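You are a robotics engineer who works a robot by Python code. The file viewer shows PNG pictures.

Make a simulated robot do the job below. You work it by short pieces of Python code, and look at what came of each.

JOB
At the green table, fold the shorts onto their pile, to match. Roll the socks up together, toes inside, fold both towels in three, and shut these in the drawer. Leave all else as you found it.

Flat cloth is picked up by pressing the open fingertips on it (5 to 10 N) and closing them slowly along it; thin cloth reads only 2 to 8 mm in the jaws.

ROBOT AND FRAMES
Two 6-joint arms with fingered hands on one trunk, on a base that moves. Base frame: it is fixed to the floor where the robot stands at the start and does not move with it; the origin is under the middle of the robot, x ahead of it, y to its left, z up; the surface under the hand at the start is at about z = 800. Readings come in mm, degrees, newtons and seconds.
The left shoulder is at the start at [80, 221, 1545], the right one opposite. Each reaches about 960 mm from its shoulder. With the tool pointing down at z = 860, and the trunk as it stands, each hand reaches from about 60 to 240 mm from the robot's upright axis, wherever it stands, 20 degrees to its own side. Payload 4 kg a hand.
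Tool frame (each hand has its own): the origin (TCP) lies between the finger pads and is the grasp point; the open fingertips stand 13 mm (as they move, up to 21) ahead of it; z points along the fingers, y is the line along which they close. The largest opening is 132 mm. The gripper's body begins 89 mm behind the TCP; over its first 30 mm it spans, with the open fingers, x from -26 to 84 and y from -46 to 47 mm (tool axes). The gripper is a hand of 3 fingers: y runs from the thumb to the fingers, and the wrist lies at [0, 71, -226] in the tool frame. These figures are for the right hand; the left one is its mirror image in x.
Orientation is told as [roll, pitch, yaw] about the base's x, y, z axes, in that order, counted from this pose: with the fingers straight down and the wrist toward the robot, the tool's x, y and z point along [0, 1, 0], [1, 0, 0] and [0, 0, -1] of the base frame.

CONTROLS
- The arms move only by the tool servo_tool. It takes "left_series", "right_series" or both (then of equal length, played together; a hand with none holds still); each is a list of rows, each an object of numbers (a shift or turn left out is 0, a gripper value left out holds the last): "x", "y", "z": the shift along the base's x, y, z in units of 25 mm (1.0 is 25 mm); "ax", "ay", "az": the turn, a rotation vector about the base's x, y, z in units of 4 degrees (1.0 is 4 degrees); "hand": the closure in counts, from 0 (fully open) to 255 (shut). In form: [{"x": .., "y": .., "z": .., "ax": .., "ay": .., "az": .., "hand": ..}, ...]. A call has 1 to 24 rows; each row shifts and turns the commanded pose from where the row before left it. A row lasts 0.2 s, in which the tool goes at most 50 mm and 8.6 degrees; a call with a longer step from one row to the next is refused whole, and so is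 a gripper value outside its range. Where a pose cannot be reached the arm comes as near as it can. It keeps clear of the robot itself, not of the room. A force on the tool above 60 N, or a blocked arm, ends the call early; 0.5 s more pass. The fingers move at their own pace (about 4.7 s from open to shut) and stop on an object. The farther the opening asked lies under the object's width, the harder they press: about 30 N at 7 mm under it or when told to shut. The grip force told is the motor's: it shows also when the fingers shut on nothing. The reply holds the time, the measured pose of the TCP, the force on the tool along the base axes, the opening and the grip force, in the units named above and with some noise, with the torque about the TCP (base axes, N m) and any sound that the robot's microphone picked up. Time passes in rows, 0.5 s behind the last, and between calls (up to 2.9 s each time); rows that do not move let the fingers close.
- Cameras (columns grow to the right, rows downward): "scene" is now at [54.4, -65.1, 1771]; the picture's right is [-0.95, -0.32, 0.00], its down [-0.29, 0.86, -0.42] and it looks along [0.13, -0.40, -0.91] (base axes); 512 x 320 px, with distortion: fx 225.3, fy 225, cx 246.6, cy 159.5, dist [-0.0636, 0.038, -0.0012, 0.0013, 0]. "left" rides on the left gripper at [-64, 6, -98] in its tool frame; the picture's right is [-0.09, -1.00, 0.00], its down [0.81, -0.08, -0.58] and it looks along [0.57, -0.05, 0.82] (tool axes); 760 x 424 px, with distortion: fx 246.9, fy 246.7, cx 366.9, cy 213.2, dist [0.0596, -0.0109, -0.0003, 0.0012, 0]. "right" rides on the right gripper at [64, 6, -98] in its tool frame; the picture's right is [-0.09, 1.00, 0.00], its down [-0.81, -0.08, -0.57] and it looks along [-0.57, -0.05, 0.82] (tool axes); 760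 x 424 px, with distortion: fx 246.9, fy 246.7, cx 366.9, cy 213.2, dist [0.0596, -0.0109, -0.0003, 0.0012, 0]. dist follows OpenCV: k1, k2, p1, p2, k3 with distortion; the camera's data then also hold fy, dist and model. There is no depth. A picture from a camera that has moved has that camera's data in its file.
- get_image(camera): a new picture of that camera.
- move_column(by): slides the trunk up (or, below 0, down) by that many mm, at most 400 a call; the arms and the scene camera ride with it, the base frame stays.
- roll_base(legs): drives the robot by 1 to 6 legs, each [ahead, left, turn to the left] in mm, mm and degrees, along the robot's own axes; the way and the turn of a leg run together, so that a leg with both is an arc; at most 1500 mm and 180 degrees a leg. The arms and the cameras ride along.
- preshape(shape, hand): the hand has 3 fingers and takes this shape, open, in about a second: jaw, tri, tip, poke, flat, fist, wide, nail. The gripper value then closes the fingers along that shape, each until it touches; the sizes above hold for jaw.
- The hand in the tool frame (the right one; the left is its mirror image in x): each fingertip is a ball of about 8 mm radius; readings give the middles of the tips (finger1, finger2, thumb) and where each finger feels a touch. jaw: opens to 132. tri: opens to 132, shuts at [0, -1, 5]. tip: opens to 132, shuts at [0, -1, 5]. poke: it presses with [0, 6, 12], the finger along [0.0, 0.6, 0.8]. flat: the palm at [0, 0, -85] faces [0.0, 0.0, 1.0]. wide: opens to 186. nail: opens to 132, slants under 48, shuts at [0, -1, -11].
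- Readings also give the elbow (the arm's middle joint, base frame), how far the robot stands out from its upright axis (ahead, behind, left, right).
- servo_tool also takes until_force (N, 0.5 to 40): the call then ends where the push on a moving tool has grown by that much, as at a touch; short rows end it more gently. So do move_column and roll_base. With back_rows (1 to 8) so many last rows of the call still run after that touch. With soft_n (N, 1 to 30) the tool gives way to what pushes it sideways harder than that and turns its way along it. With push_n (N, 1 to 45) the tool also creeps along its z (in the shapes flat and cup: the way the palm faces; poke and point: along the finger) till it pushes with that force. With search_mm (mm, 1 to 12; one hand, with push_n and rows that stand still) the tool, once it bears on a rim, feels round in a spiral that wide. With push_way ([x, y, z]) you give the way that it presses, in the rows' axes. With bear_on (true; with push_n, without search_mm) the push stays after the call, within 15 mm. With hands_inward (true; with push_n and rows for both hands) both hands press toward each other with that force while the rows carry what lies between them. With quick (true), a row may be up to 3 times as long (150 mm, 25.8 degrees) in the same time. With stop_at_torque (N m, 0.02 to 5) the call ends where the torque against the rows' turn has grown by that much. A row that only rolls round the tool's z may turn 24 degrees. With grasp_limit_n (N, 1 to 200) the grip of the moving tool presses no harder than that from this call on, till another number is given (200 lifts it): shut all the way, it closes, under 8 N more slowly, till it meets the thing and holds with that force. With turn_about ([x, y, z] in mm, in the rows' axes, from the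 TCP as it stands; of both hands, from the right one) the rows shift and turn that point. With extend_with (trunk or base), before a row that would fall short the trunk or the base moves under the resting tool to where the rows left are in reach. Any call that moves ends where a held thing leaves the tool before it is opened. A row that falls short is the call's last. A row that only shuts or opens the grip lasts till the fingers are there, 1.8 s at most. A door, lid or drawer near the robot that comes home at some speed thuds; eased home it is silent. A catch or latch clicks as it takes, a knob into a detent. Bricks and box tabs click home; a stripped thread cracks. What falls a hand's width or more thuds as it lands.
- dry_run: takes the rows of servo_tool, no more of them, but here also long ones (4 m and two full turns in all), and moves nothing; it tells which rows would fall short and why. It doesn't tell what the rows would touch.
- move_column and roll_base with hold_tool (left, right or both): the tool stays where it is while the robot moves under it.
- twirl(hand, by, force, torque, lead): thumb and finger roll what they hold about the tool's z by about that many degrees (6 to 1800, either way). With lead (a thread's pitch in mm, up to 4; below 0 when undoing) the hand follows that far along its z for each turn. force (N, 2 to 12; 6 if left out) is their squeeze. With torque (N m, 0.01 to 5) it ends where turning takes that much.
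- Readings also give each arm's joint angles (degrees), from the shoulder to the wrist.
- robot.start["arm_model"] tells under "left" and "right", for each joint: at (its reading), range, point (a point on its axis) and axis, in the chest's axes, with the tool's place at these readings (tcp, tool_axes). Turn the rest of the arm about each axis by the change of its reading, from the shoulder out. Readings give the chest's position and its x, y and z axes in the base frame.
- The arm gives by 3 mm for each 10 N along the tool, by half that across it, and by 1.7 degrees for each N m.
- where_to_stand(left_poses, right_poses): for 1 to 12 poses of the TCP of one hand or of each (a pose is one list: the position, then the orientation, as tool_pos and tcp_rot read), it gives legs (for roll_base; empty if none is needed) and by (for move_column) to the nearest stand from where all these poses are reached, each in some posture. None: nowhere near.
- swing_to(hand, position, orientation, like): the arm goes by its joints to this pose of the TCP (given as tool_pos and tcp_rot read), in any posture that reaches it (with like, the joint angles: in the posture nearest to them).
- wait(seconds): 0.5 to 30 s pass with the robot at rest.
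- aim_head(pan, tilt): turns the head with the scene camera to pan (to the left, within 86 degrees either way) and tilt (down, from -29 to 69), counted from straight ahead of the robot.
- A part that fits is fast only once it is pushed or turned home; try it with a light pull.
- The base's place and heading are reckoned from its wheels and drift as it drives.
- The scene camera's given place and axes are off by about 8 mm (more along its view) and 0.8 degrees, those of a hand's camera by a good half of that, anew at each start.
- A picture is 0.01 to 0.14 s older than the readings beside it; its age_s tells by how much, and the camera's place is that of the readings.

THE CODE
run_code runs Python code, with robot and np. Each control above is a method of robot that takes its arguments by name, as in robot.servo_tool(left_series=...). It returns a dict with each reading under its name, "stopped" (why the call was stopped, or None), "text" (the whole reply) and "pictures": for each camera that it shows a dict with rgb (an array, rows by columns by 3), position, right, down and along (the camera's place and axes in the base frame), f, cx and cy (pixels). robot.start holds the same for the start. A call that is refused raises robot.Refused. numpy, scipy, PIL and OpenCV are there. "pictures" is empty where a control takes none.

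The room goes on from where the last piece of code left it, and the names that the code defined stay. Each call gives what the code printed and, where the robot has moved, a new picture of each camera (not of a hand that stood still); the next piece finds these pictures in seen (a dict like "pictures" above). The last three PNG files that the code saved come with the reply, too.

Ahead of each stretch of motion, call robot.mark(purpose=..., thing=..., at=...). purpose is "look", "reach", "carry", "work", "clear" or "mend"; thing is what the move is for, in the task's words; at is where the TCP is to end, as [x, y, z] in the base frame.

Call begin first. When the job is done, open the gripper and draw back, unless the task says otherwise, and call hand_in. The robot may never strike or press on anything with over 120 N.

Request:
begin()

```text
The code runs in /workdir/runs/start0.
clock: 0.0
left_tool_pos: [338.6, -35.5, 821.1]
left_tcp_rot: [0.1, -0.1, 0.0]
left_ft_force: [0.0, 0.0, 0.0]
left_ft_torque: [0.0, 0.0, 0.0]
left_gripper_width: 131.8
left_gripper_force: 0.1
left_shape: jaw
left_fingertips: [[-11.4, 74.3, 5.3], [11.7, 74.8, 4.8], [-0.1, -74.6, 4.0]]
left_joint angles: [-38.0, 9.3, 0.0, 64.2, 24.1, -105.5, 37.8]
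left_elbow: [157.0, 160.0, 1181.0]
right_tool_pos: [324.5, -368.1, 828.8]
right_tcp_rot: [0.1, 0.1, 0.1]
right_ft_force: [0.0, 0.0, 0.0]
right_ft_torque: [0.0, 0.0, 0.0]
right_gripper_width: 131.8
right_gripper_force: 0.1
right_shape: jaw
right_fingertips: [[11.9, 74.1, 4.3], [-12.0, 74.6, 5.1], [-0.1, -74.9, 3.8]]
right_joint angles: [25.1, -2.5, 0.0, 79.7, -17.3, -113.4, -26.8]
right_elbow: [99.0, -230.0, 1169.0]
trunk travel left (down, up): [-797.0, 43.0]
robot x, y, heading: [-2.0, -0.1, -0.2]
stands out: [480.0, 290.0, 320.0, 420.0]
chest position: [2.4, -1.3, 1544.7]
chest axes: [[1.0, 0.0, -0.0016], [0.0, 1.0, 0.0009], [0.0016, -0.0009, 1.0]]
head pan, tilt: [-71.3, 65.2]
at 0 s; pictures: scene, right, left
```

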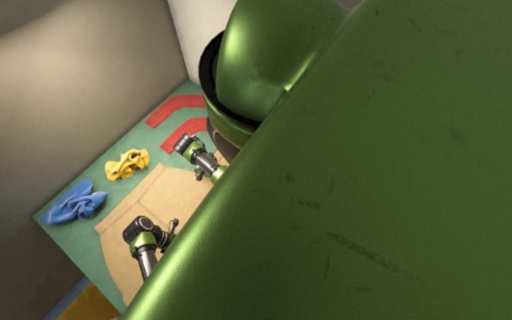

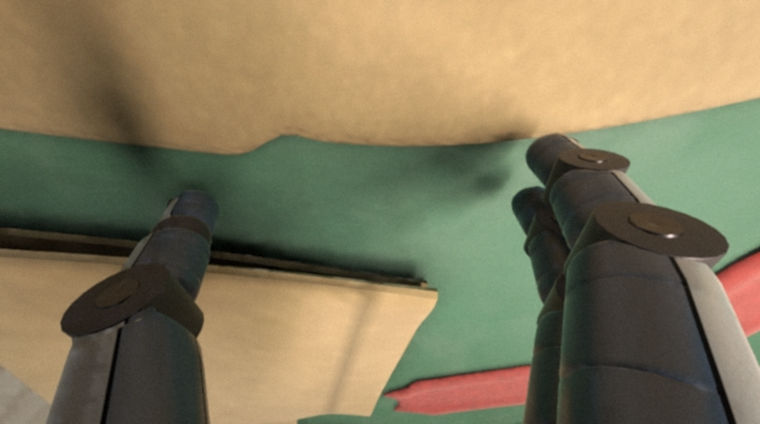

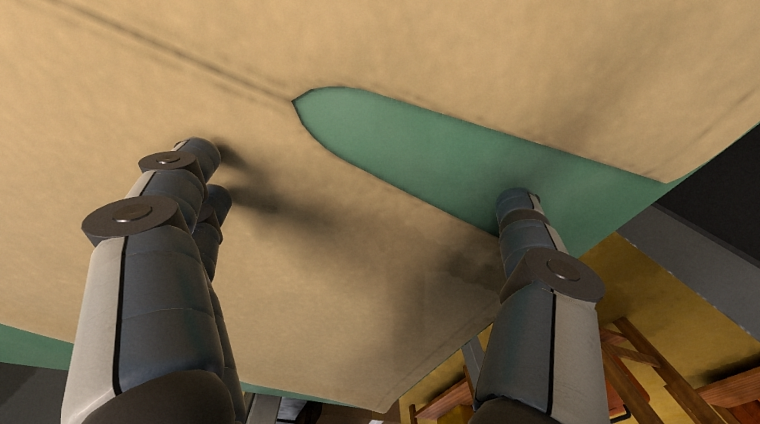

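```python
import json
for k,v in robot.start.items():
    if k=='pictures':
        for c,p in v.items(): print(c,{a:(b if a!='rgb' else b.shape) for a,b in p.items()})
    else: print(k,':',v)
print([m for m in dir(robot) if not m.startswith('_')])
```

```text
stopped : None
text : clock: 0.0
left_tool_pos: [338.6, -35.5, 821.1]
left_tcp_rot: [0.1, -0.1, 0.0]
left_ft_force: [0.0, 0.0, 0.0]
left_ft_torque: [0.0, 0.0, 0.0]
left_gripper_width: 131.8
left_gripper_force: 0.1
left_shape: jaw
left_fingertips: [[-11.4, 74.3, 5.3], [11.7, 74.8, 4.8], [-0.1, -74.6, 4.0]]
left_joint angles: [-38.0, 9.3, 0.0, 64.2, 24.1, -105.5, 37.8]
left_elbow: [157.0, 160.0, 1181.0]
right_tool_pos: [324.5, -368.1, 828.8]
right_tcp_rot: [0.1, 0.1, 0.1]
right_ft_force: [0.0, 0.0, 0.0]
right_ft_torque: [0.0, 0.0, 0.0]
right_gripper_width: 131.8
right_gripper_force: 0.1
right_shape: jaw
right_fingertips: [[11.9, 74.1, 4.3], [-12.0, 74.6, 5.1], [-0.1, -74.9, 3.8]]
right_joint angles: [25.1, -2.5, 0.0, 79.7, -17.3, -113.4, -26.8]
right_elbow: [99.0, -230.0, 1169.0]
trunk travel left (down, up): [-797.0, 43.0]
robot x, y, heading: [-2.0, -0.1, -0.2]
stands out: [480.0, 290.0, 320.0, 420.0]
chest position: [2.4, -1.3, 1544.7]
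chest axes: [[1.0, 0.0, -0.0016], [0.0, 1.0, 0.0009], [0.0016, -0.0009, 1.0]]
head pan, tilt: [-71.3, 65.2]
clock : 0.0
left_tool_pos : [338.6, -35.5, 821.1]
left_tcp_rot : [0.1, -0.1, 0.0]
left_ft_force : [0.0, 0.0, 0.0]
left_ft_torque : [0.0, 0.0, 0.0]
left_gripper_width : 131.8
left_gripper_force : 0.1
left_shape : jaw
left_fingertips : [[-11.4, 74.3, 5.3], [11.7, 74.8, 4.8], [-0.1, -74.6, 4.0]]
left_joint angles : [-38.0, 9.3, 0.0, 64.2, 24.1, -105.5, 37.8]
left_elbow : [157.0, 160.0, 1181.0]
right_tool_pos : [324.5, -368.1, 828.8]
right_tcp_rot : [0.1, 0.1, 0.1]
right_ft_force : [0.0, 0.0, 0.0]
right_ft_torque : [0.0, 0.0, 0.0]
right_gripper_width : 131.8
right_gripper_force : 0.1
right_shape : jaw
right_fingertips : [[11.9, 74.1, 4.3], [-12.0, 74.6, 5.1], [-0.1, -74.9, 3.8]]
right_joint angles : [25.1, -2.5, 0.0, 79.7, -17.3, -113.4, -26.8]
right_elbow : [99.0, -230.0, 1169.0]
trunk travel left (down, up) : [-797.0, 43.0]
robot x, y, heading : [-2.0, -0.1, -0.2]
stands out : [480.0, 290.0, 320.0, 420.0]
chest position : [2.4, -1.3, 1544.7]
chest axes : [[1.0, 0.0, -0.0016], [0.0, 1.0, 0.0009], [0.0016, -0.0009, 1.0]]
head pan, tilt : [-71.3, 65.2]
scene {'position': array([  54.4,  -65.1, 1771. ]), 'right': array([-0.9472, -0.3205,  0.0012]), 'down': array([-0.2917,  0.8605, -0.4177]), 'along': array([ 0.1328, -0.396 , -0.9086]), 'f': 225.3, 'cx': 246.6, 'cy': 159.5, 'fy': 225.0, 'dist': array([-0.0636,  0.038 , -0.0012,  0.0013,  0.    ]), 'model': 'radial', 'age_s': 0.036, 'rgb': (320, 512, 3)}
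right {'position': array([ 330.3, -303.5,  926.3]), 'right': array([ 9.958e-01, -9.120e-02,  1.000e-04]), 'down': array([-0.0748, -0.8164,  0.5726]), 'along': array([-0.0521, -0.5702, -0.8199]), 'f': 246.9, 'cx': 366.9, 'cy': 213.2, 'fy': 246.7, 'dist': array([ 0.0596, -0.0109, -0.0003,  0.0012,  0.    ]), 'model': 'radial', 'age_s': 0.013, 'rgb': (424, 760, 3)}
left {'position': array([343.5, -99.1, 918.9]), 'right': array([-0.9957, -0.0929, -0.0025]), 'down': array([-0.0772,  0.8128,  0.5773]), 'along': array([-0.0515,  0.5749, -0.8165]), 'f': 246.9, 'cx': 366.9, 'cy': 213.2, 'fy': 246.7, 'dist': array([ 0.0596, -0.0109, -0.0003,  0.0012,  0.    ]), 'model': 'radial', 'age_s': 0.025, 'rgb': (424, 760, 3)}
arm_model : {'left': {'at': [-38.0, 9.34, 0.0, 64.18, 24.13, -105.47, 37.79], 'range': [[-107.0, 107.0], [-66.0, 124.0], [0.0, 0.0], [2.0, 147.0], [-164.0, 164.0], [-115.0, 115.0], [-172.0, 172.0]], 'point': [[77.4, 222.3, 103.7], [77.6, 222.2, 0.1], [92.1, 210.8, -110.9], [155.6, 161.3, -363.6], [229.9, 103.3, -430.9], [405.8, -34.1, -496.5], [361.0, -34.1, -550.3]], 'axis': [[-0.0016, 0.0009, 1.0], [-0.6157, -0.788, -0.0003], [0.0, 0.0, 0.0], [-0.6157, -0.788, -0.0003], [-0.7561, 0.5906, 0.282], [-0.4711, -0.7902, 0.392], [0.6395, 0.0001, 0.7688]], 'slides': [False, False, False, False, False, False, False], 'tcp': [336.0, -34.1, -722.4], 'tool_axes': [[0.0, 1.0, -0.0002], [1.0, 0.0, 0.0043], [0.0043, -0.0002, -1.0]]}, 'right': {'at': [25.06, -2.54, 0.0, 79.69, -17.25, -113.37, -26.84], 'range': [[-107.0, 107.0], [-66.0, 124.0], [0.0, 0.0], [2.0, 147.0], [-164.0, 164.0], [-115.0, 115.0], [-172.0, 172.0]], 'point': [[77.4, -219.4, 104.1], [77.6, -219.5, 0.4], [73.2, -217.5, -111.9], [97.4, -228.8, -375.8], [186.6, -270.5, -437.0], [392.0, -366.6, -488.3], [347.2, -366.7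, -542.0]], 'axis': [[0.0016, -0.0009, -1.0], [-0.4236, -0.9058, 0.0001], [0.0, 0.0, 0.0], [-0.4236, -0.9058, 0.0001], [0.8835, -0.4132, -0.2206], [-0.3453, -0.8928, 0.2894], [-0.641, -0.0008, -0.7675]], 'slides': [False, False, False, False, False, False, False], 'tcp': [321.8, -366.7, -714.1], 'tool_axes': [[-0.0015, 1.0, 0.0001], [1.0, 0.0015, 0.0023], [0.0023, 0.0001, -1.0]]}}
['Refused', 'start']
at 0 s; pictures: none, as the robot has not moved
```

```python
import numpy as np, cv2
from PIL import Image
robot.mark(purpose="look", thing="green table", at=[338.6,-35.5,821.1])
r=robot.aim_head(pan=-15,tilt=58)
print(r['text'])
def up(img,name,box=None,s=3):
    if box is not None: img=img[box[1]:box[3],box[0]:box[2]]
    Image.fromarray(cv2.resize(np.ascontiguousarray(img),None,fx=s,fy=s,interpolation=cv2.INTER_CUBIC)).save(name)
g=robot.get_image(camera='scene')
print(g.keys())
p=g['pictures']['scene']
up(p['rgb'],'s.png')
```

```text
clock: 1.7
left_tool_pos: [338.9, -35.6, 821.0]
left_tcp_rot: [0.1, 0.0, 0.0]
left_ft_force: [-0.3, 0.5, -0.4]
left_ft_torque: [-0.09, -0.01, 0.0]
left_gripper_width: 131.8
left_gripper_force: 0.0
left_shape: jaw
left_fingertips: [[-11.4, 74.3, 5.3], [11.7, 74.8, 4.8], [-0.1, -74.6, 4.0]]
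left_joint angles: [-38.0, 9.4, 0.0, 64.0, 24.1, -105.5, 37.8]
left_elbow: [158.0, 160.0, 1181.0]
right_tool_pos: [324.0, -368.2, 829.0]
right_tcp_rot: [0.2, 0.1, 0.1]
right_ft_force: [0.1, 0.1, 0.0]
right_ft_torque: [-0.01, 0.01, 0.0]
right_gripper_width: 131.8
right_gripper_force: 0.1
right_shape: jaw
right_fingertips: [[11.9, 74.1, 4.3], [-12.0, 74.6, 5.1], [-0.1, -74.9, 3.8]]
right_joint angles: [25.1, -2.6, 0.0, 79.7, -17.3, -113.4, -26.9]
right_elbow: [99.0, -230.0, 1169.0]
trunk travel left (down, up): [-797.0, 43.0]
robot x, y, heading: [-2.0, -0.1, -0.2]
stands out: [480.0, 290.0, 320.0, 420.0]
chest position: [2.5, -1.4, 1544.7]
chest axes: [[1.0, 0.0, -0.0016], [0.0, 1.0, 0.0009], [0.0016, -0.0009, 1.0]]
head pan, tilt: [-15.0, 58.0]
dict_keys(['stopped', 'text', 'taken', 'pictures'])
at 2 s; pictures: scene, s.png
```

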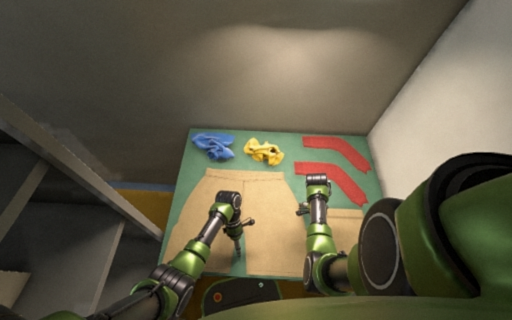

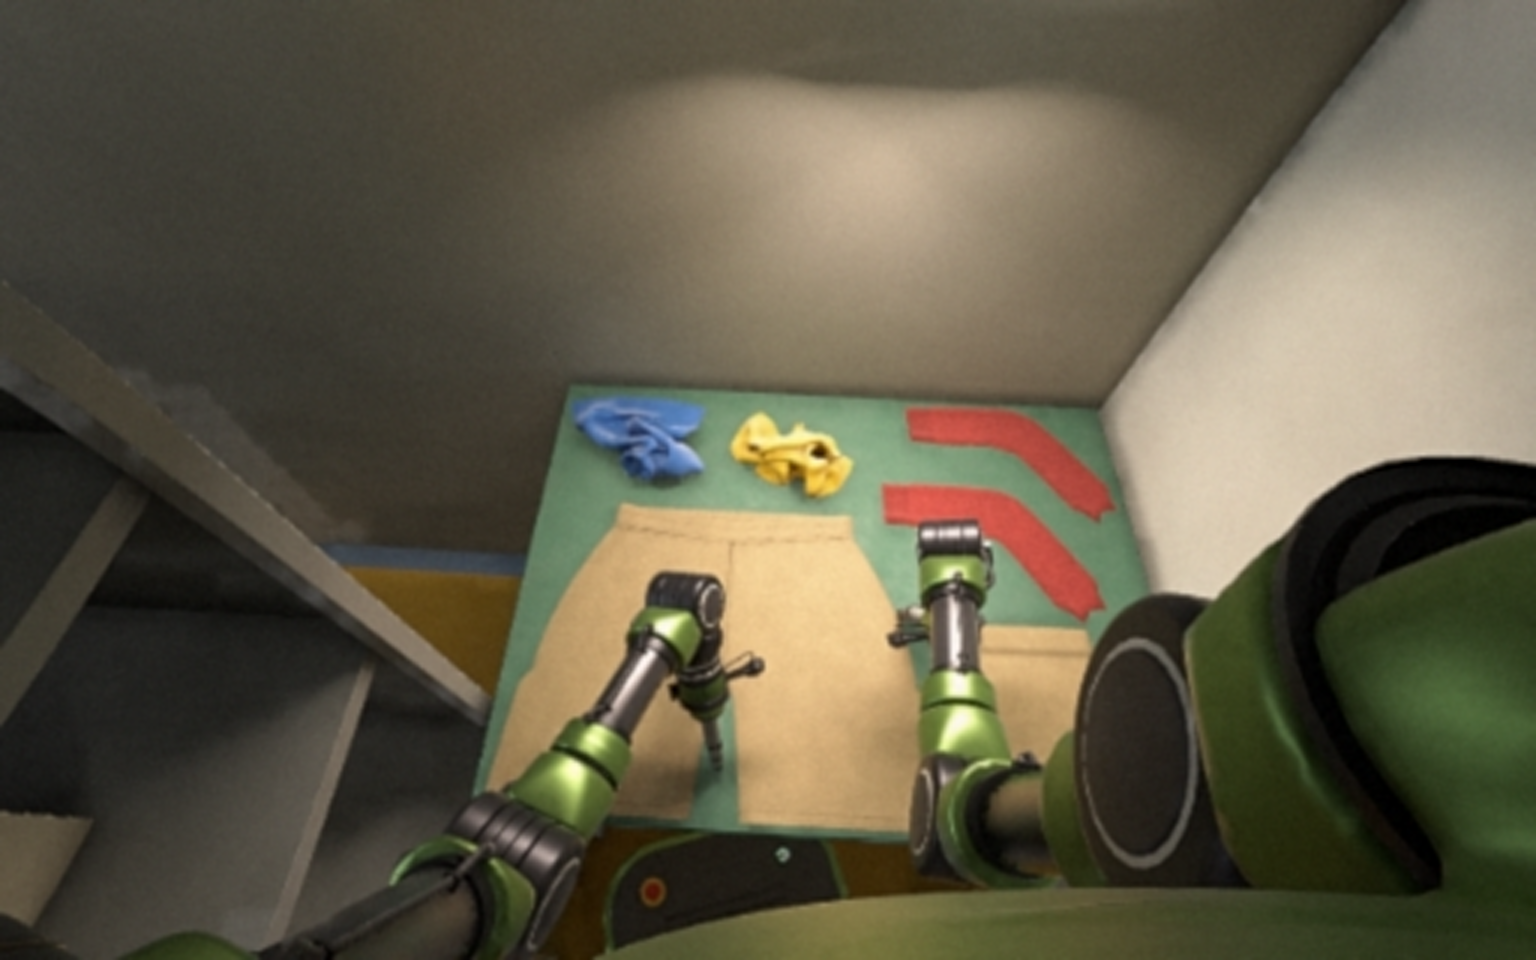

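```python
from PIL import ImageDraw
def Kd(p):
    K=np.array([[p['f'],0,p['cx']],[0,p.get('fy',p['f']),p['cy']],[0,0,1.]])
    return K,np.array(p['dist'],float)
def Rm(p): return np.array([p['right'],p['down'],p['along']],float)
def proj(p,P):
    P=np.asarray(P,float).reshape(-1,3)
    c=(P-np.array(p['position']))@Rm(p).T
    z=np.maximum(c[:,2],1e-3)
    x=c[:,0]/z;y=c[:,1]/z
    k1,k2,p1,p2,k3=p['dist']
    r2=x*x+y*y
    f=1+k1*r2+k2*r2**2+k3*r2**3
    xd=x*f+2*p1*x*y+p2*(r2+2*x*x); yd=y*f+p1*(r2+2*y*y)+2*p2*x*y
    uv=np.stack([p['f']*xd+p['cx'],p.get('fy',p['f'])*yd+p['cy']],1)
    uv[(c[:,2]<1)|(r2>4.2)]=-1e4
    return uv
def ray(p,u,v):
    K,d=Kd(p)
    n=cv2.undistortPointsIter(np.array([[[u,v]]],float),K,d,None,None,(cv2.TERM_CRITERIA_COUNT|cv2.TERM_CRITERIA_EPS,50,1e-9))[0,0]
    w=np.array([n[0],n[1],1.])@Rm(p)
    return w/np.linalg.norm(w)
def onz(p,u,v,z=800):
    w=ray(p,u,v);o=np.array(p['position'],float)
    return o+w*(z-o[2])/w[2]
def tri(obs):
    A=np.zeros((3,3));b=np.zeros(3)
    for p,u,v in obs:
        w=ray(p,u,v);M=np.eye(3)-np.outer(w,w);A+=M;b+=M@np.array(p['position'])
    X=np.linalg.solve(A,b)
    return X,[np.round(proj(p,X)[0]-[u,v],1) for p,u,v in obs]
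def ortho(p,name=None,xr=(150,950),yr=(-800,400),z=800,s=1.0,grid=100,pts=None):
    H=int((xr[1]-xr[0])*s);W=int((yr[1]-yr[0])*s)
    X=xr[1]-(np.arange(H)+.5)/s;Y=yr[1]-(np.arange(W)+.5)/s
    XX,YY=np.meshgrid(X,Y,indexing='ij')
    uv=proj(p,np.stack([XX,YY,np.full_like(XX,z)],-1)).reshape(H,W,2).astype(np.float32)
    im=cv2.remap(p['rgb'],uv[...,0],uv[...,1],cv2.INTER_CUBIC)
    if name:
        I=Image.fromarray(im).convert('RGB');d=ImageDraw.Draw(I,'RGBA')
        if grid:
            for x in range(int(np.ceil(xr[0]/grid))*grid,int(xr[1])+1,grid):
                r_=(xr[1]-x)*s;d.line([(0,r_),(W,r_)],fill=(255,255,255,70));d.text((2,r_+1),str(x),fill=(255,255,0,255))
            for y in range(int(np.ceil(yr[0]/grid))*grid,int(yr[1])+1,grid):
                c_=(yr[1]-y)*s;d.line([(c_,0),(c_,H)],fill=(255,255,255,70));d.text((c_+2,2),str(y),fill=(255,255,0,255))
        if pts is not None:
            for q in pts:
                c_=(yr[1]-q[1])*s;r_=(xr[1]-q[0])*s;d.ellipse([c_-3,r_-3,c_+3,r_+3],outline=(255,0,255,255),width=2)
        I.save(name)
    return im
def pic(c): return robot.get_image(camera=c)['pictures'][c]
S0=pic('scene');L0=pic('left');R0=pic('right')
print({a:b for a,b in S0.items() if a!='rgb'})
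ortho(S0,'o1.png',s=1.2)
ortho(R0,'o2.png',xr=(100,700),yr=(-800,-100),s=1.5,grid=50)
ortho(L0,'o3.png',xr=(100,700),yr=(-300,400),s=1.5,grid=50)
```

```text
{'position': array([ 107.8,  -21.6, 1779.8]), 'right': array([-2.592e-01, -9.658e-01, -4.000e-04]), 'down': array([-0.8199,  0.2203, -0.5284]), 'along': array([ 0.5104, -0.1366, -0.849 ]), 'f': 225.3, 'cx': 246.6, 'cy': 159.5, 'fy': 225.0, 'dist': array([-0.0636,  0.038 , -0.0012,  0.0013,  0.    ]), 'model': 'radial', 'age_s': 0.03}
at 2 s; pictures: o1.png, o2.png, o3.png
```

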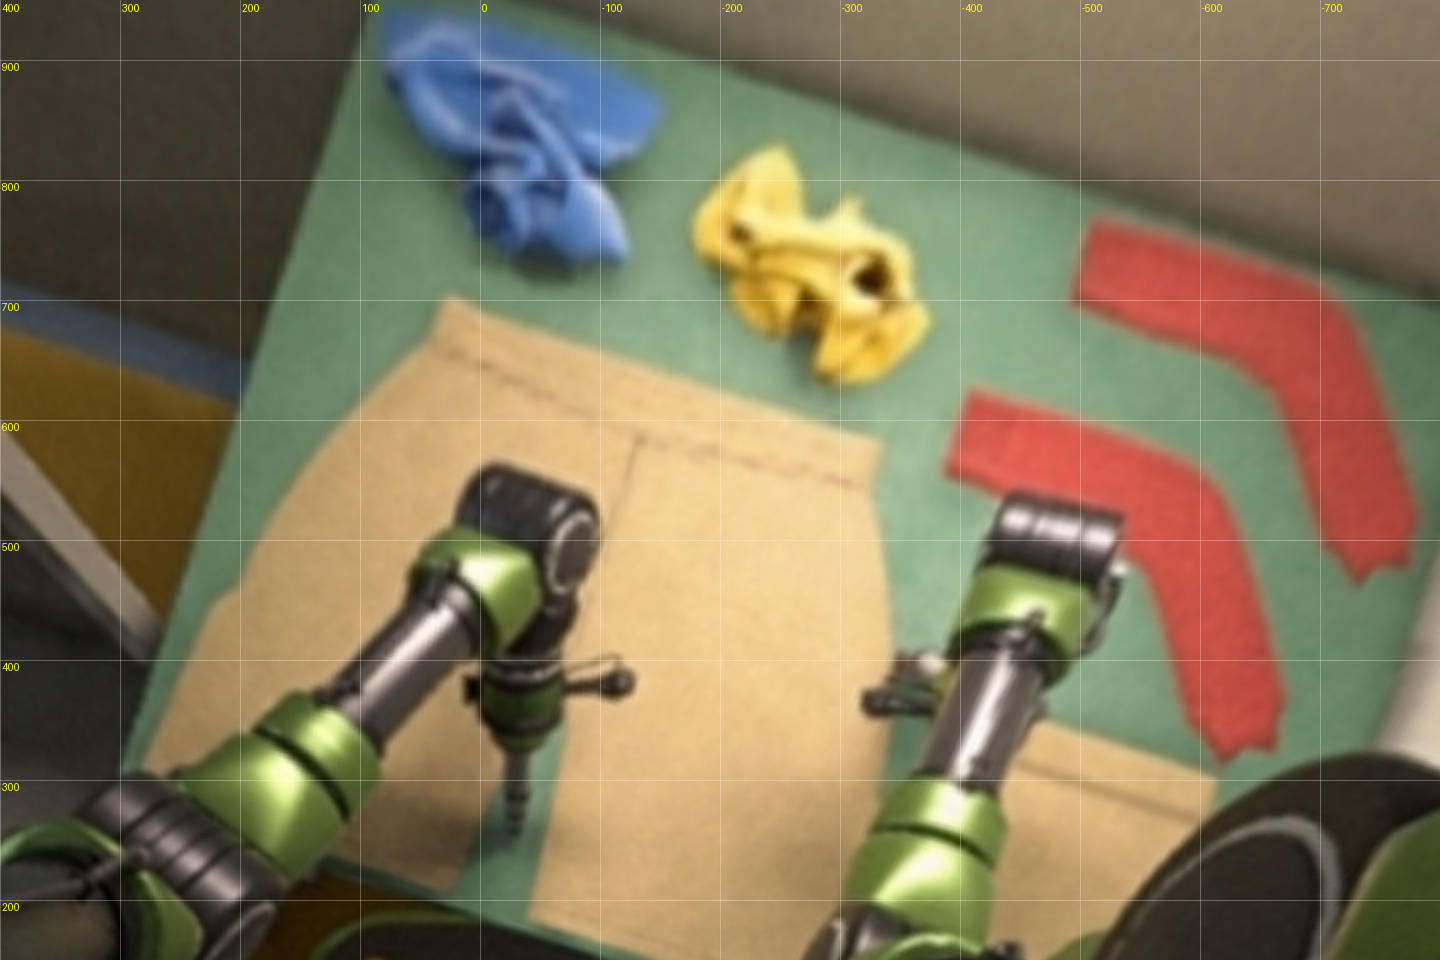

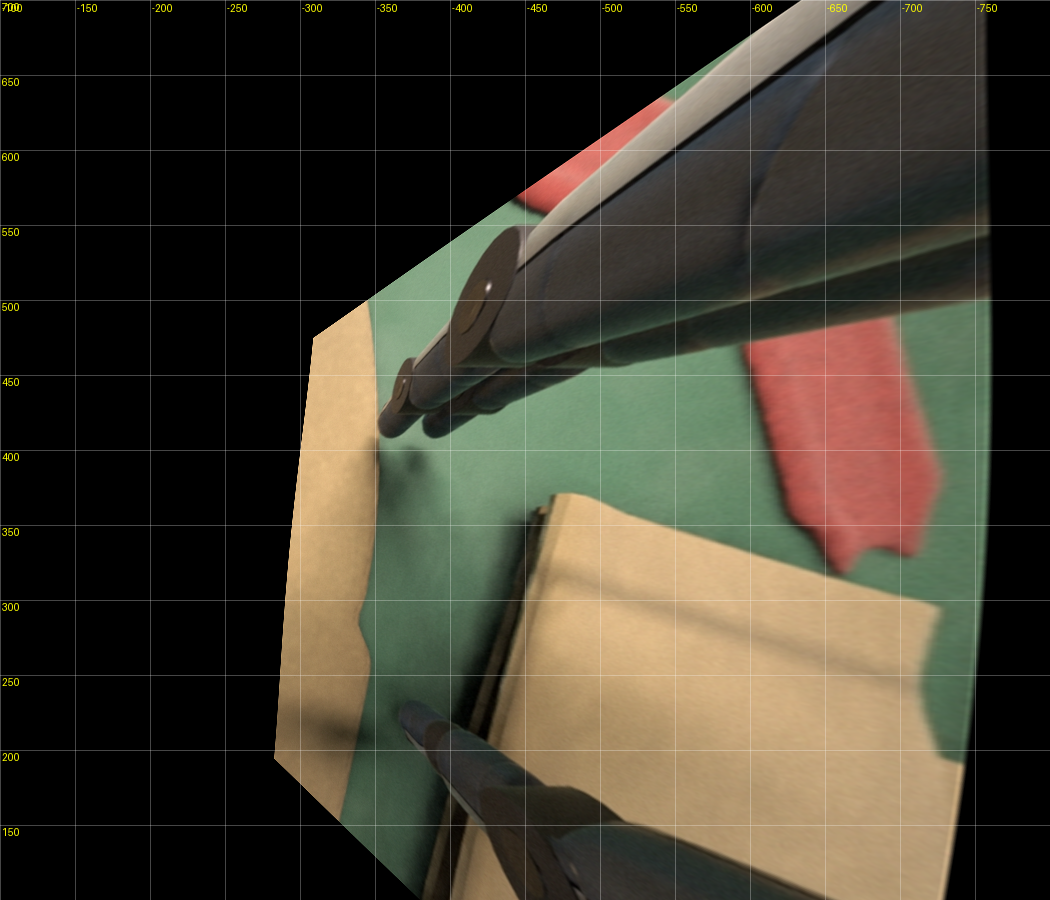

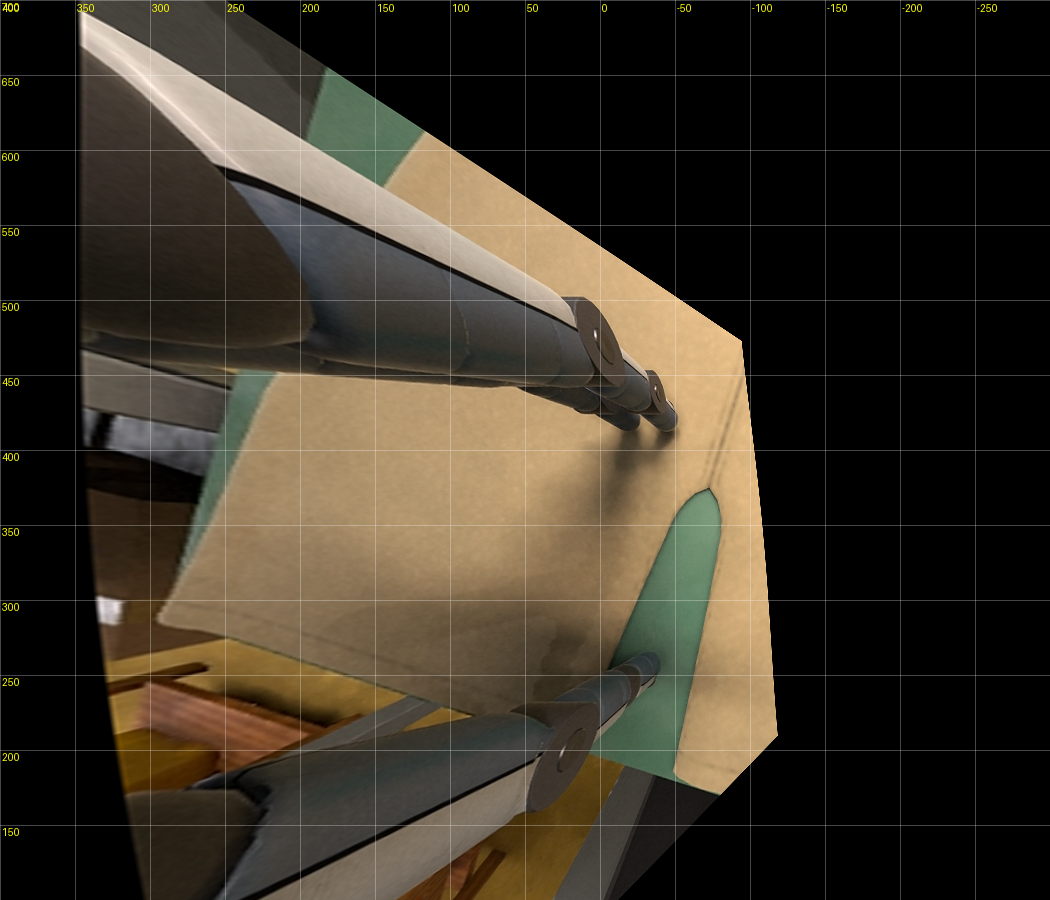

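```python
robot.mark(purpose="look", thing="drawer", at=[338.6,-35.5,821.1])
r=robot.aim_head(pan=60,tilt=35)
S1=pic('scene'); up(S1['rgb'],'s.png')
up(L0['rgb'],'l.png',box=(200,180,760,424),s=2.5)
```

```text
at 4 s; pictures: scene, s.png, l.png
```

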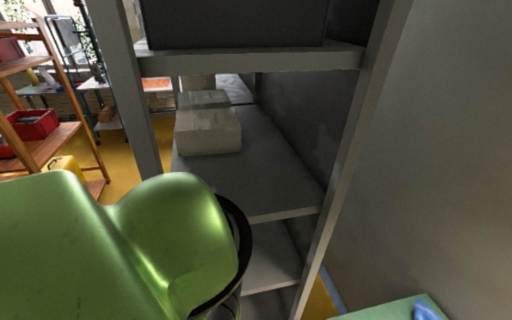

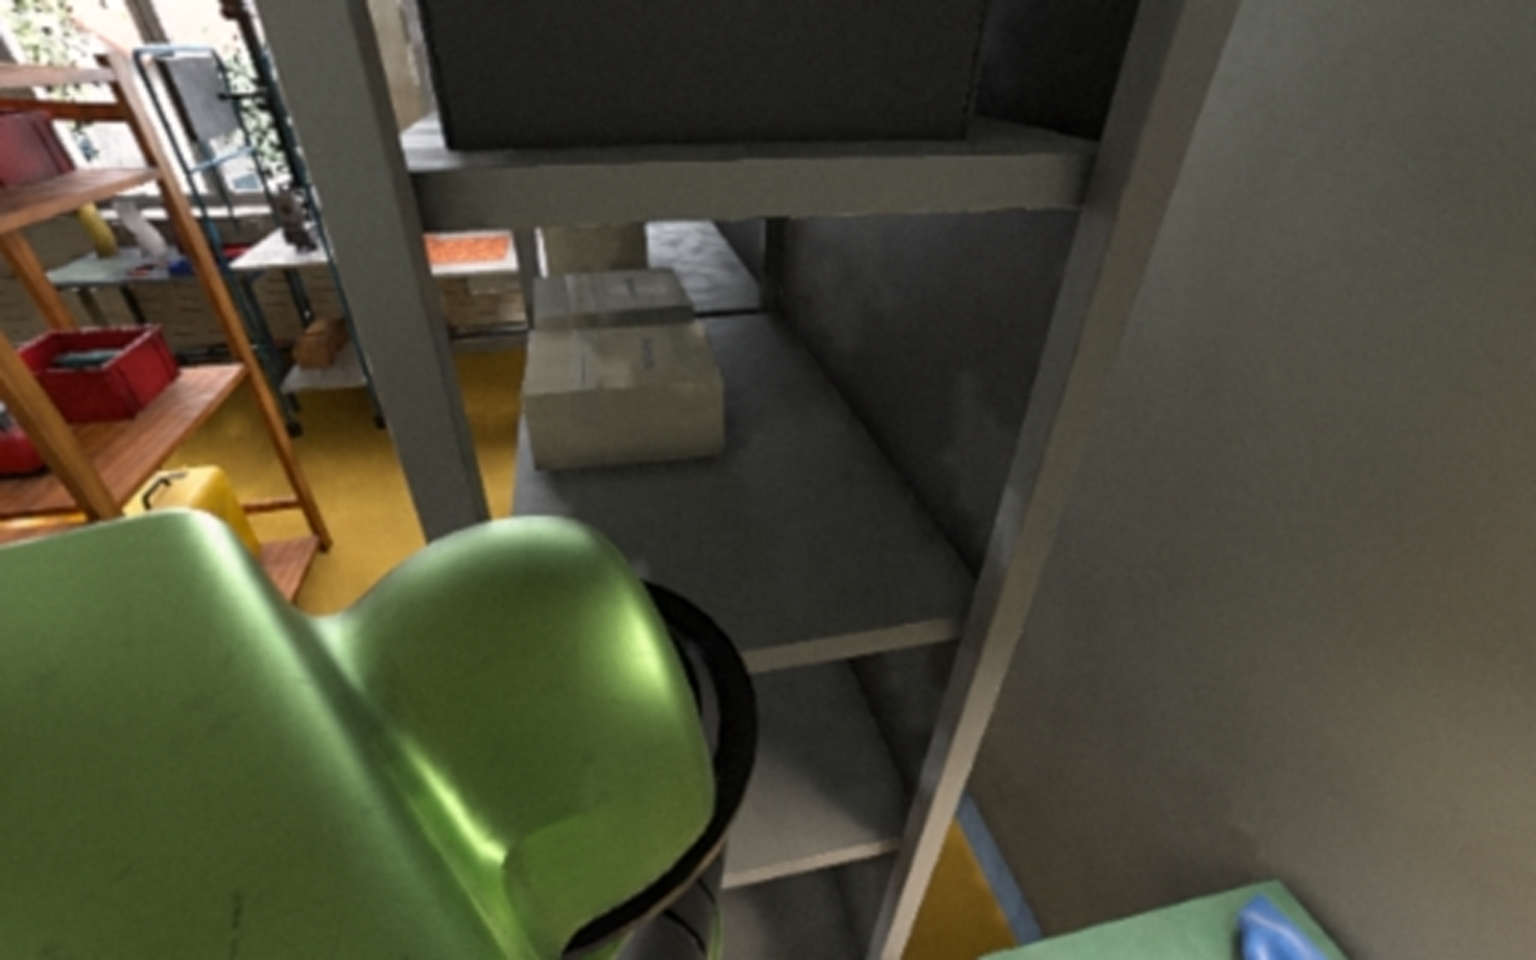

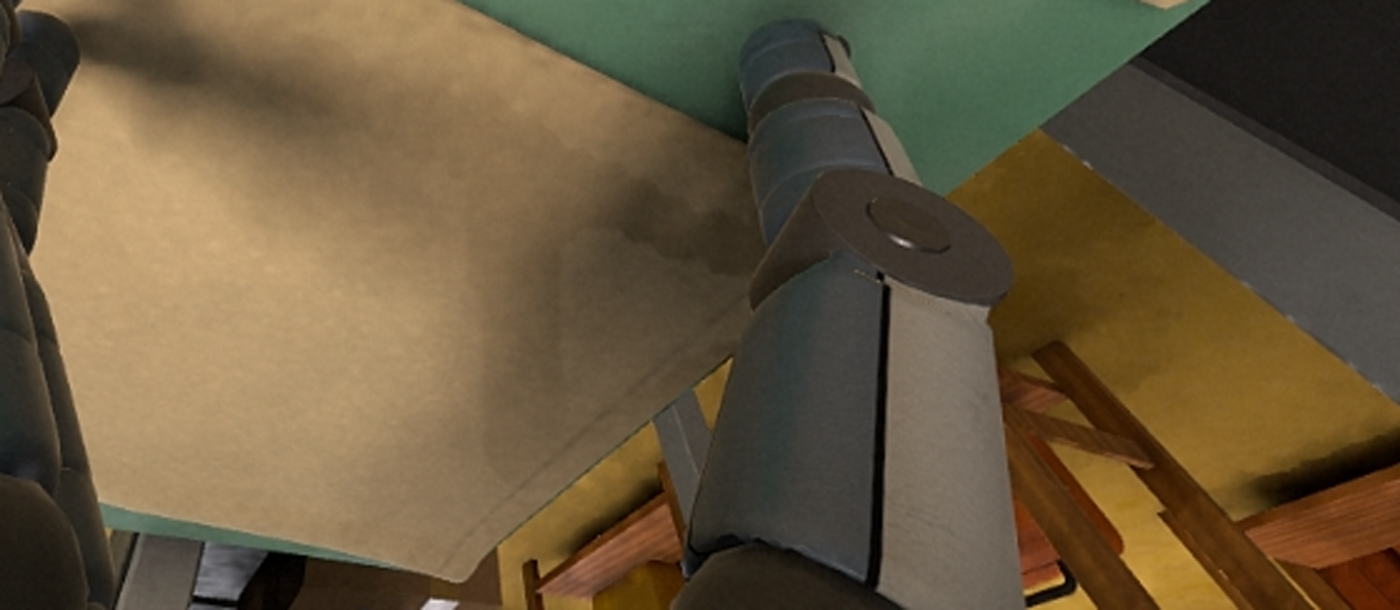

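```python
robot.mark(purpose="look", thing="drawer", at=[338.6,-35.5,821.1])
r=robot.aim_head(pan=-80,tilt=25)
S2=pic('scene'); up(S2['rgb'],'s.png')
```

```text
at 6 s; pictures: scene, s.png
```

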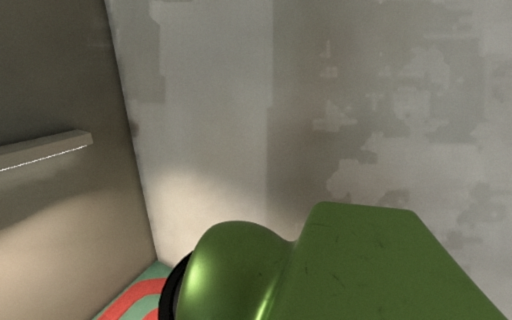

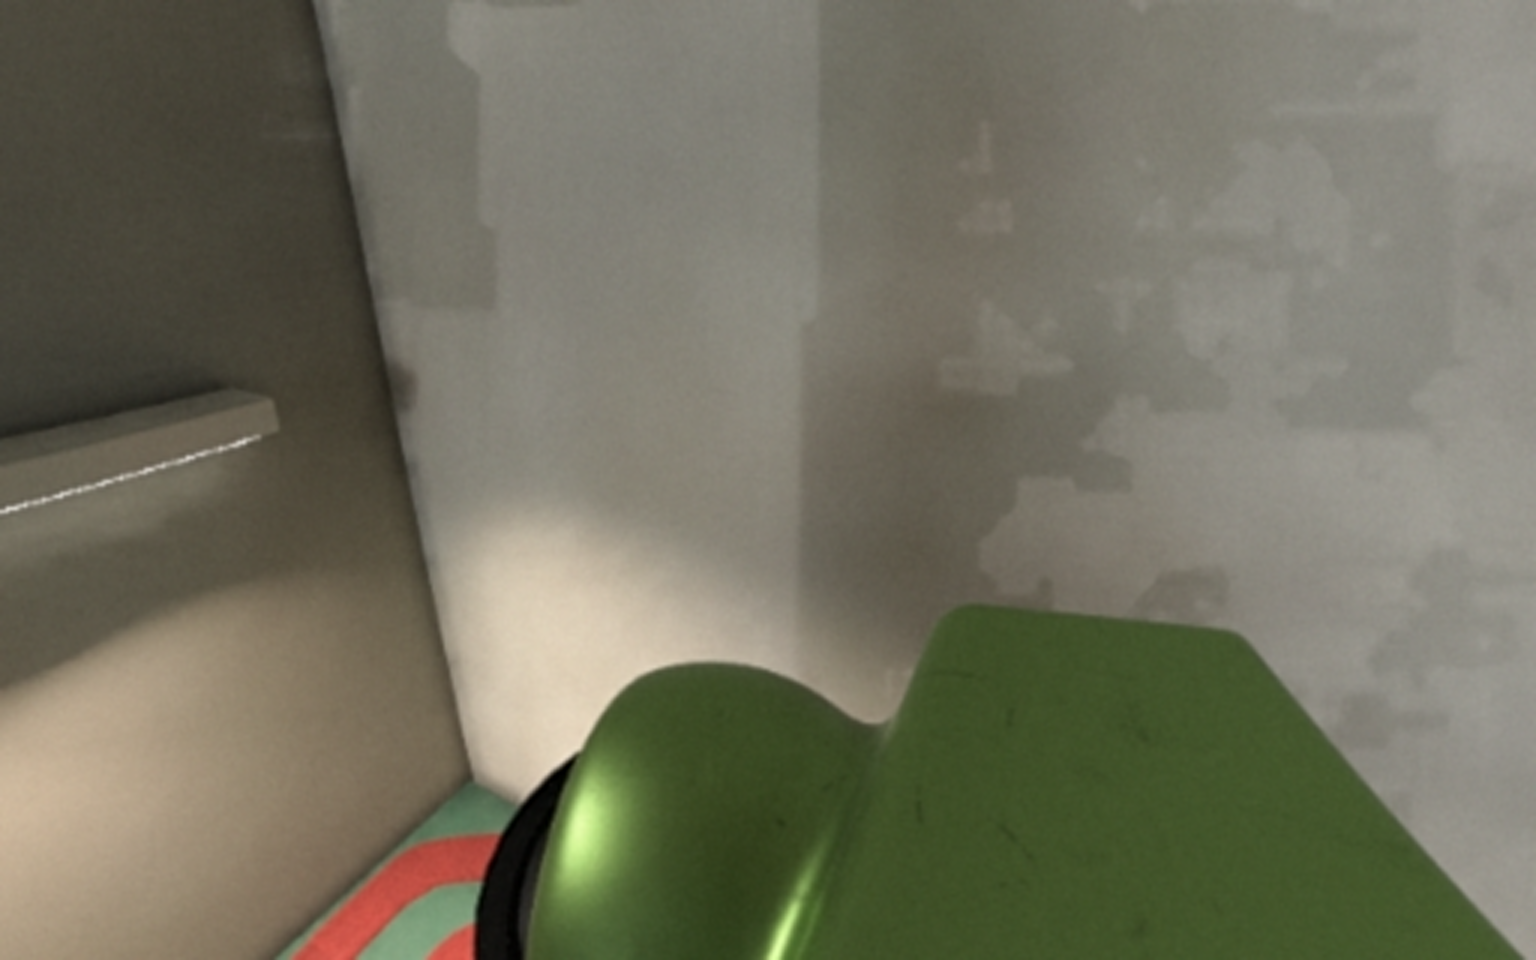

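```python
from scipy.spatial.transform import Rotation as Rot
from scipy.optimize import least_squares
for n,(u,v) in dict(FL=(571,385),FR=(1100,407),F1=(610,828),F2=(910,841),Lf=(478,790),Lm=(525,565),Rm_=(1150,592)).items():
    print(n,onz(S0,(u-1)/3,(v-1)/3).round())
AM=robot.start['arm_model']
R_0=np.array([[0,1,0],[1,0,0],[0,0,-1.]]).T
def rpy2R(rpy): return Rot.from_euler('xyz',rpy,degrees=True).as_matrix()@R_0
def R2rpy(R): return Rot.from_matrix(R@R_0.T).as_euler('xyz',degrees=True)
def rod(a,t):
    a=np.asarray(a,float);a=a/np.linalg.norm(a);K=np.array([[0,-a[2],a[1]],[a[2],0,-a[0]],[-a[1],a[0],0]])
    return np.eye(3)+np.sin(t)*K+(1-np.cos(t))*K@K
def fk(h,q,pts=False):
    m=AM[h];R=np.eye(3);t=np.zeros(3);P=[]
    for i in range(7):
        p=np.array(m['point'][i]);P.append(R@p+t)
        if i==2: continue
        Ri=rod(m['axis'][i],np.radians(q[i]-m['at'][i]))
        t=R@(p-Ri@p)+t;R=R@Ri
    pos=R@np.array(m['tcp'])+t;Rt=R@np.array(m['tool_axes']).T
    return (pos,Rt,P) if pts else (pos,Rt)
IDX=[0,1,3,4,5,6]
def ik(h,pos,R,q0):
    rg=np.array(AM[h]['range'])[IDX]
    def f(x):
        q=np.zeros(7);q[IDX]=x;p,Rt=fk(h,q)
        return np.r_[p-pos,300*Rot.from_matrix(Rt@R.T).as_rotvec()]
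    x0=np.clip(np.array(q0,float)[IDX],rg[:,0]+.01,rg[:,1]-.01)
    s=least_squares(f,x0,bounds=(rg[:,0],rg[:,1]),max_nfev=60)
    q=np.zeros(7);q[IDX]=s.x
    return q,np.linalg.norm(s.fun)
for h in ('left','right'):
    p,R,P=fk(h,[0,0,0,90,0,0,0],True);print(h,p.round(),R.round(2),np.round(P))
    p,R,P=fk(h,[0,0,0,2,0,0,0],True);print(h,p.round(),np.round(P))
```

```text
FL [982.  75. 800.]
FR [ 677. -864.  800.]
F1 [221. 126. 800.]
F2 [ 105. -247.  800.]
Lf [311. 292. 800.]
Lm [631. 195. 800.]
Rm_ [ 328. -746.  800.]
left [ 676.  222. -321.] [[ 0.   -0.64  0.77]
 [ 1.    0.    0.  ]
 [-0.    0.77  0.64]] [[  77.  222.  104.]
 [  78.  222.    0.]
 [  78.  222. -112.]
 [ 116.  222. -375.]
 [ 226.  222. -413.]
 [ 458.  222. -412.]
 [ 528.  222. -412.]]
left [ 189.  221. -933.] [[  77.  222.  104.]
 [  78.  222.    0.]
 [  78.  222. -112.]
 [ 116.  222. -375.]
 [  82.  222. -486.]
 [  91.  222. -718.]
 [  93.  221. -788.]]
right [ 676. -220. -321.] [[ 0.   -0.64  0.77]
 [ 1.    0.    0.  ]
 [-0.    0.77  0.64]] [[  77. -219.  104.]
 [  78. -219.    0.]
 [  78. -220. -112.]
 [ 116. -220. -374.]
 [ 226. -220. -412.]
 [ 458. -220. -412.]
 [ 528. -220. -412.]]
right [ 189. -220. -933.] [[  77. -219.  104.]
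 [  78. -219.    0.]
 [  78. -220. -112.]
 [ 116. -220. -374.]
 [  82. -220. -485.]
 [  91. -220. -718.]
 [  93. -220. -788.]]
at 6 s; pictures: none, as the robot has not moved
```

```python
TA=-17.9
Tm=Rot.from_euler('z',TA,degrees=True).as_matrix()
def T2B(p): return Tm@np.array(p,float)
def B2T(p): return Tm.T@np.array(p,float)
# closed-form IK (all branches)
def ikall(h,pos,R):
    sy=222. if h=='left' else -219.6
    p0,R0_,P=fk(h,[0,0,0,90,0,0,0],True) if h not in _c else _c[h]
    _c[h]=(p0,R0_,P)
    wt=R0_.T@(P[5]-p0)
    W=pos+R@wt
    d=W-P[1]; out=[]
    a=P[3]-P[1]; b=P[5]-P[3]
    la=np.hypot(a[0],a[2]); lb=np.hypot(b[0],b[2]); aa=np.arctan2(a[2],a[0]); ab=np.arctan2(b[2],b[0])
    for flip in (1,-1):
        yaw=np.arctan2(flip*d[1],flip*d[0]); r=flip*np.hypot(d[0],d[1]); D=np.hypot(r,d[2])
        if D>la+lb or D<abs(la-lb): continue
        al=np.arccos((la*la+D*D-lb*lb)/(2*la*D)); be=np.arccos((lb*lb+D*D-la*la)/(2*lb*D))
        t=np.arctan2(d[2],r)
        q2=(t-al)-aa; q4=(t+be)-ab-q2+np.pi/2
        Rf=rod([0,0,1],yaw)@rod([0,-1,0],q2+q4-np.pi/2)
        M=Rf.T@R@R0_.T   # = R5 R6 R7
        e=Rot.from_matrix(M).as_euler('XYX')
        for (e1,e2,e3) in (e,(e[0]+np.pi,-e[1],e[2]+np.pi)):
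            s5=SG[h][0];s6=SG[h][1];s7=SG[h][2]
            q=np.degrees([yaw*(1 if h=='left' else -1),q2,0,q4,s5*e1,s6*e2,s7*e3]); q=(q+180)%360-180
            rg=np.array(AM[h]['range']); m=np.minimum(q-rg[:,0],rg[:,1]-q)[IDX].min()
            out.append((m,q))
    return sorted(out,key=lambda t:-t[0])
_c={};SG={}
for h in ('left','right'):
    p0,Ra=fk(h,[0,0,0,90,0,0,0]);s=[]
    for i,ax in ((4,0),(5,1),(6,0)):
        q=[0,0,0,90,0,0,0];q[i]=10
        s.append(np.sign(Rot.from_matrix(fk(h,q)[1]@Ra.T).as_rotvec()[ax]))
    SG[h]=s
    p,R=fk(h,AM[h]['at']);print(h,s,[(round(m),q.round()) for m,q in ikall(h,p,R)][:2],AM[h]['at'])
for ch in (1545,1400,1300):
  for yaw in (0,-45,-90,-135,45,90,135):
    row=[]
    for v in (350,220,50,-130):
        ok=[u for u in range(100,950,25) if (lambda s: s and s[0][0]>3)(ikall('left',np.array([u,v,815.-ch]),rpy2R([0,0,yaw])))]
        row.append((min(ok),max(ok),len(ok)) if ok else None)
    print(ch,yaw,row)
```

```text
left [np.float64(-1.0), np.float64(-1.0), np.float64(-1.0)] [(10, array([ -38.,    9.,    0.,   64.,   24., -105.,   38.])), (8, array([ -38.,    9.,    0.,   64., -156.,  105., -142.]))] [-38.0, 9.34, 0.0, 64.18, 24.13, -105.47, 37.79]
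right [np.float64(1.0), np.float64(-1.0), np.float64(1.0)] [(2, array([  25.,   -3.,    0.,   80.,  -17., -113.,  -27.])), (1, array([ 25.,  -3.,   0.,  80., 163., 113., 153.]))] [25.06, -2.54, 0.0, 79.69, -17.25, -113.37, -26.84]
1545 0 [(100, 500, 17), (100, 500, 9), (100, 475, 16), (100, 375, 12)]
1545 -45 [(100, 525, 18), (100, 525, 18), (100, 475, 7), (100, 325, 10)]
1545 -90 [(100, 575, 20), (100, 575, 20), (175, 525, 15), (100, 350, 11)]
1545 -135 [(100, 625, 21), (100, 625, 22), (100, 575, 20), (100, 425, 14)]
1545 45 [(100, 500, 9), (100, 525, 18), (100, 525, 18), (100, 425, 14)]
1545 90 [(100, 550, 19), (100, 575, 20), (100, 575, 20), (125, 500, 16)]
1545 135 [(100, 600, 21), (100, 625, 22), (100, 625, 20), (100, 525, 13)]
1400 0 [None, None, (100, 100, 1), (100, 500, 4)]
1400 -45 [(100, 625, 10), (625, 650, 2), None, None]
1400 -90 [(100, 700, 25), (175, 675, 21), (525, 650, 6), (500, 525, 2)]
1400 -135 [(125, 725, 23), (125, 750, 26), (225, 700, 20), (275, 600, 14)]
1400 45 [(625, 625, 1), (625, 650, 2), (100, 625, 15), (100, 550, 19)]
1400 90 [(500, 650, 7), (150, 675, 22), (100, 675, 24), (125, 625, 21)]
1400 135 [(175, 725, 23), (125, 750, 26), (100, 725, 23), (100, 650, 15)]
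1300 0 [None, None, None, None]
1300 -45 [(150, 150, 1), None, None, None]
1300 -90 [(225, 725, 21), (550, 725, 8), (650, 700, 3), (600, 600, 1)]
1300 -135 [(250, 775, 22), (275, 775, 21), (325, 750, 18), (425, 650, 10)]
1300 45 [None, None, (100, 675, 5), (100, 625, 22)]
1300 90 [(625, 700, 4), (550, 725, 8), (200, 725, 22), (150, 675, 22)]
1300 135 [(275, 775, 21), (275, 775, 21), (200, 775, 20), (100, 725, 16)]
at 6 s; pictures: none, as the robot has not moved
```

```python
from scipy.interpolate import PchipInterpolator
ST={'r':r}
YAW={'left':18.,'right':18.}
def P2R(P):
    yaw,tu,tv=P[3:6]
    return Tm@Rot.from_rotvec(np.radians([tv,-tu,0])).as_matrix()@Rot.from_euler('z',yaw,degrees=True).as_matrix()@R_0
def cur(h):
    r=ST['r'];p=B2T(r[h+'_tool_pos']);R=Tm.T@rpy2R(r[h+'_tcp_rot'])
    z=R[:,2];ang=np.degrees(np.arccos(np.clip(-z[2],-1,1)));n=np.hypot(z[0],z[1])+1e-12
    tu,tv=ang*z[0]/n,ang*z[1]/n
    Ry=Rot.from_rotvec(np.radians([tv,-tu,0])).as_matrix().T@R@R_0.T
    yaw=np.degrees(np.arctan2(Ry[1,0],Ry[0,0]));yaw=YAW[h]+(yaw-YAW[h]+180)%360-180
    return np.r_[p,yaw,tu,tv]
def full(P,prev):
    P=list(P)+[None]*(6-len(P));return np.array([prev[i] if P[i] is None else P[i] for i in range(6)],float)
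def plan(L=None,R=None,step=38,astep=7,n=None,ease=True,start=None):
    W={}
    for h,w in (('left',L),('right',R)):
        if w is None: continue
        a=[cur(h) if start is None or h not in start else np.array(start[h],float)]
        for P in w: a.append(full(P,a[-1]))
        W[h]=np.array(a)
    m=len(next(iter(W.values())))
    seg=np.zeros(m-1)
    for h,a in W.items():
        assert len(a)==m
        d=np.diff(a,axis=0)
        seg=np.maximum(seg,np.maximum(np.linalg.norm(d[:,:3],axis=1)/step,np.linalg.norm(d[:,3:],axis=1)/astep))
    seg=np.maximum(seg,1e-3);t=np.r_[0,np.cumsum(seg)]
    N=n or int(np.ceil(t[-1]+(1.5 if ease else 0)))
    while True:
        w=np.ones(N)
        if ease and N>=4: w[0]=w[-1]=.45;w[1]=w[-2]=.85
        s=np.r_[0,np.cumsum(w)]/w.sum()*t[-1]
        out={h:(PchipInterpolator(t,a)(s) if m>2 else a[0]+np.outer(s/t[-1],a[1]-a[0])) for h,a in W.items()}
        ok=True
        for h,a in out.items():
            for i in range(N):
                if np.linalg.norm(a[i+1,:3]-a[i,:3])>49 or np.degrees(Rot.from_matrix(P2R(a[i+1])@P2R(a[i]).T).magnitude())>8.5: ok=False
        if ok: return out
        N+=1
def torows(a,hand=None):
    rows=[]
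    for i in range(len(a)-1):
        d=Tm@(a[i+1,:3]-a[i,:3])/25;w=np.degrees(Rot.from_matrix(P2R(a[i+1])@P2R(a[i]).T).as_rotvec())/4
        row=dict(x=d[0],y=d[1],z=d[2],ax=w[0],ay=w[1],az=w[2]);row={k:round(float(v),4) for k,v in row.items()}
        if hand is not None:
            hv=hand if np.isscalar(hand) else hand[min(i,len(hand)-1)]
            if hv is not None: row['hand']=float(hv)
        rows.append(row)
    return rows
def chest():
    r=ST['r'];return np.array(r['chest position']),np.array(r['chest axes']).T
def basepose():
    x,y,hd=ST['r']['robot x, y, heading'];p=B2T([x,y,0]);return np.array([p[0],p[1],hd-TA])
def ikT(h,P,base=None,ch=None):
    c,A=chest()
    if base is not None:
        A=Tm@Rot.from_euler('z',base[2],degrees=True).as_matrix();c=T2B([base[0],base[1],c[2]])+A@np.array([4,-1,0])
    if ch is not None: c=np.r_[c[:2],ch]
    return ikall(h,A.T@(T2B(P[:3])-c),A.T@P2R(P))
def check(pl,base=None,ch=None,q0=None,verbose=False):
    res={}
    for h,a in pl.items():
        q=np.array(ST['r'][h+'_joint angles']) if q0 is None else np.array(q0[h]);ms=[];
        for P in a:
            s=ikT(h,P,base,ch)
            if not s: ms.append(-999);continue
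            s2=[(np.abs((x-q+180)%360-180).sum(),x) for m,x in s];x=min(s2,key=lambda t:t[0])[1]
            q=q+(x-q+180)%360-180
            rg=np.array(AM[h]['range']);ms.append(int(np.minimum(q-rg[:,0],rg[:,1]-q)[IDX].min()))
            if verbose: print(h,P.round(),q.round())
        print(h,'margins',ms,'end q',q.round());res[h]=q
    return res
def dry(pl):
    kw={}
    for h,a in pl.items():
        if len(a)>25: a=a[np.round(np.linspace(0,len(a)-1,25)).astype(int)]
        kw[h+'_series']=torows(a)
    o=robot.dry_run(**kw);print(o['text'] if isinstance(o,dict) else o)
def show(hs=('left','right')):
    r=ST['r']
    for h in hs:
        print(h,cur(h).round(1),'F',B2T(r[h+'_ft_force']).round(1),'w',r[h+'_gripper_width'],'g',r[h+'_gripper_force'],'q',np.round(r[h+'_joint angles']).astype(int))
    print('t',r['clock'],'base',basepose().round(1),'ch',r['chest position'][2],'stopped',r['stopped'],[ (k,v) for k,v in r.items() if 'sound' in k or 'touch' in k or 'hear' in k])
KNOWN=set(k.split(':')[0] for k in robot.start['text'].split('\n'))
def upd(r):
    ST['r']=r
    for ln in r['text'].split('\n'):
        if ln.split(':')[0] not in KNOWN: print('  >>',ln)
    return r
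def go(pl,hl=None,hr=None,**kw):
    S={h:torows(a,hl if h=='left' else hr) for h,a in pl.items()}
    N=len(next(iter(S.values())));k=int(np.ceil(N/24));sz=int(np.ceil(N/k))
    for i in range(0,N,sz):
        r=upd(robot.servo_tool(**{h+'_series':s[i:i+sz] for h,s in S.items()},**kw))
        for h,a in pl.items(): YAW[h]=a[min(i+sz,N),3]
        if r['stopped']: print('STOPPED',r['stopped']);break
    return r
def mark(purpose,thing,P): robot.mark(purpose=purpose,thing=thing,at=[float(x) for x in T2B(P[:3]).round()])
def TP(p):
    q=dict(p)
    for k in ('position','right','down','along'): q[k]=B2T(p[k])
    return q
def tpic(c): return TP(pic(c))
show()
pl=plan(L=[(330,110,880,35,5,0),(290,240,930,74,10,0)],R=[(440,-250,890,0,12,0),(500,-230,960,-60,10,-10)])
check(pl);dry(pl)
ortho(TP(S0),'o1.png',xr=(100,950),yr=(-700,450),s=1.2)
```

```text
left [ 3.334e+02  7.030e+01  8.210e+02  1.790e+01 -0.000e+00  1.000e-01] F [-0.5  0.3  0. ] w 131.8 g 0.1 q [ -38    9    0   64   24 -106   38]
right [ 4.216e+02 -2.508e+02  8.290e+02  1.800e+01 -2.000e-01  2.000e-01] F [ 0.1 -0.4  0. ] w 131.8 g 0.1 q [  25   -2    0   80  -17 -113  -27]
t 6.2 base [-1.9 -0.7 17.7] ch 1544.7 stopped None []
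left margins [9, 8, 7, 6, 6, 7, 7, 8, 9, 9, 10, 10, 10, 10, 10] end q [  -2.  -17.    0.  110.   37. -104.   61.]
right margins [1, 1, 0, 0, -1, -4, -6, -7, -8, -8, -7, -6, -3, -1, 0] end q [  28.   -4.    0.  105.   24. -114.   56.]
right hand would fall short: row 4, 5, 6, 7, 8, 9, 10 (row 4: joint 5 at its end (1 is at the shoulder); short by 9.0 mm and 3.0 degrees; another posture of the arm reaches the last pose; with extend_with the robot looks for a place from which the rows are in reach)
left fingertips at the last pose, as now bent (base frame): [[400.0, 195.0, 932.0], [380.0, 208.0, 928.0], [308.0, 77.0, 923.0]]
right fingertips at the last pose, as now bent (base frame): [[431.0, -441.0, 974.0], [408.0, -446.0, 973.0], [390.0, -301.0, 939.0]]
at 6 s; pictures: scene, o1.png
```

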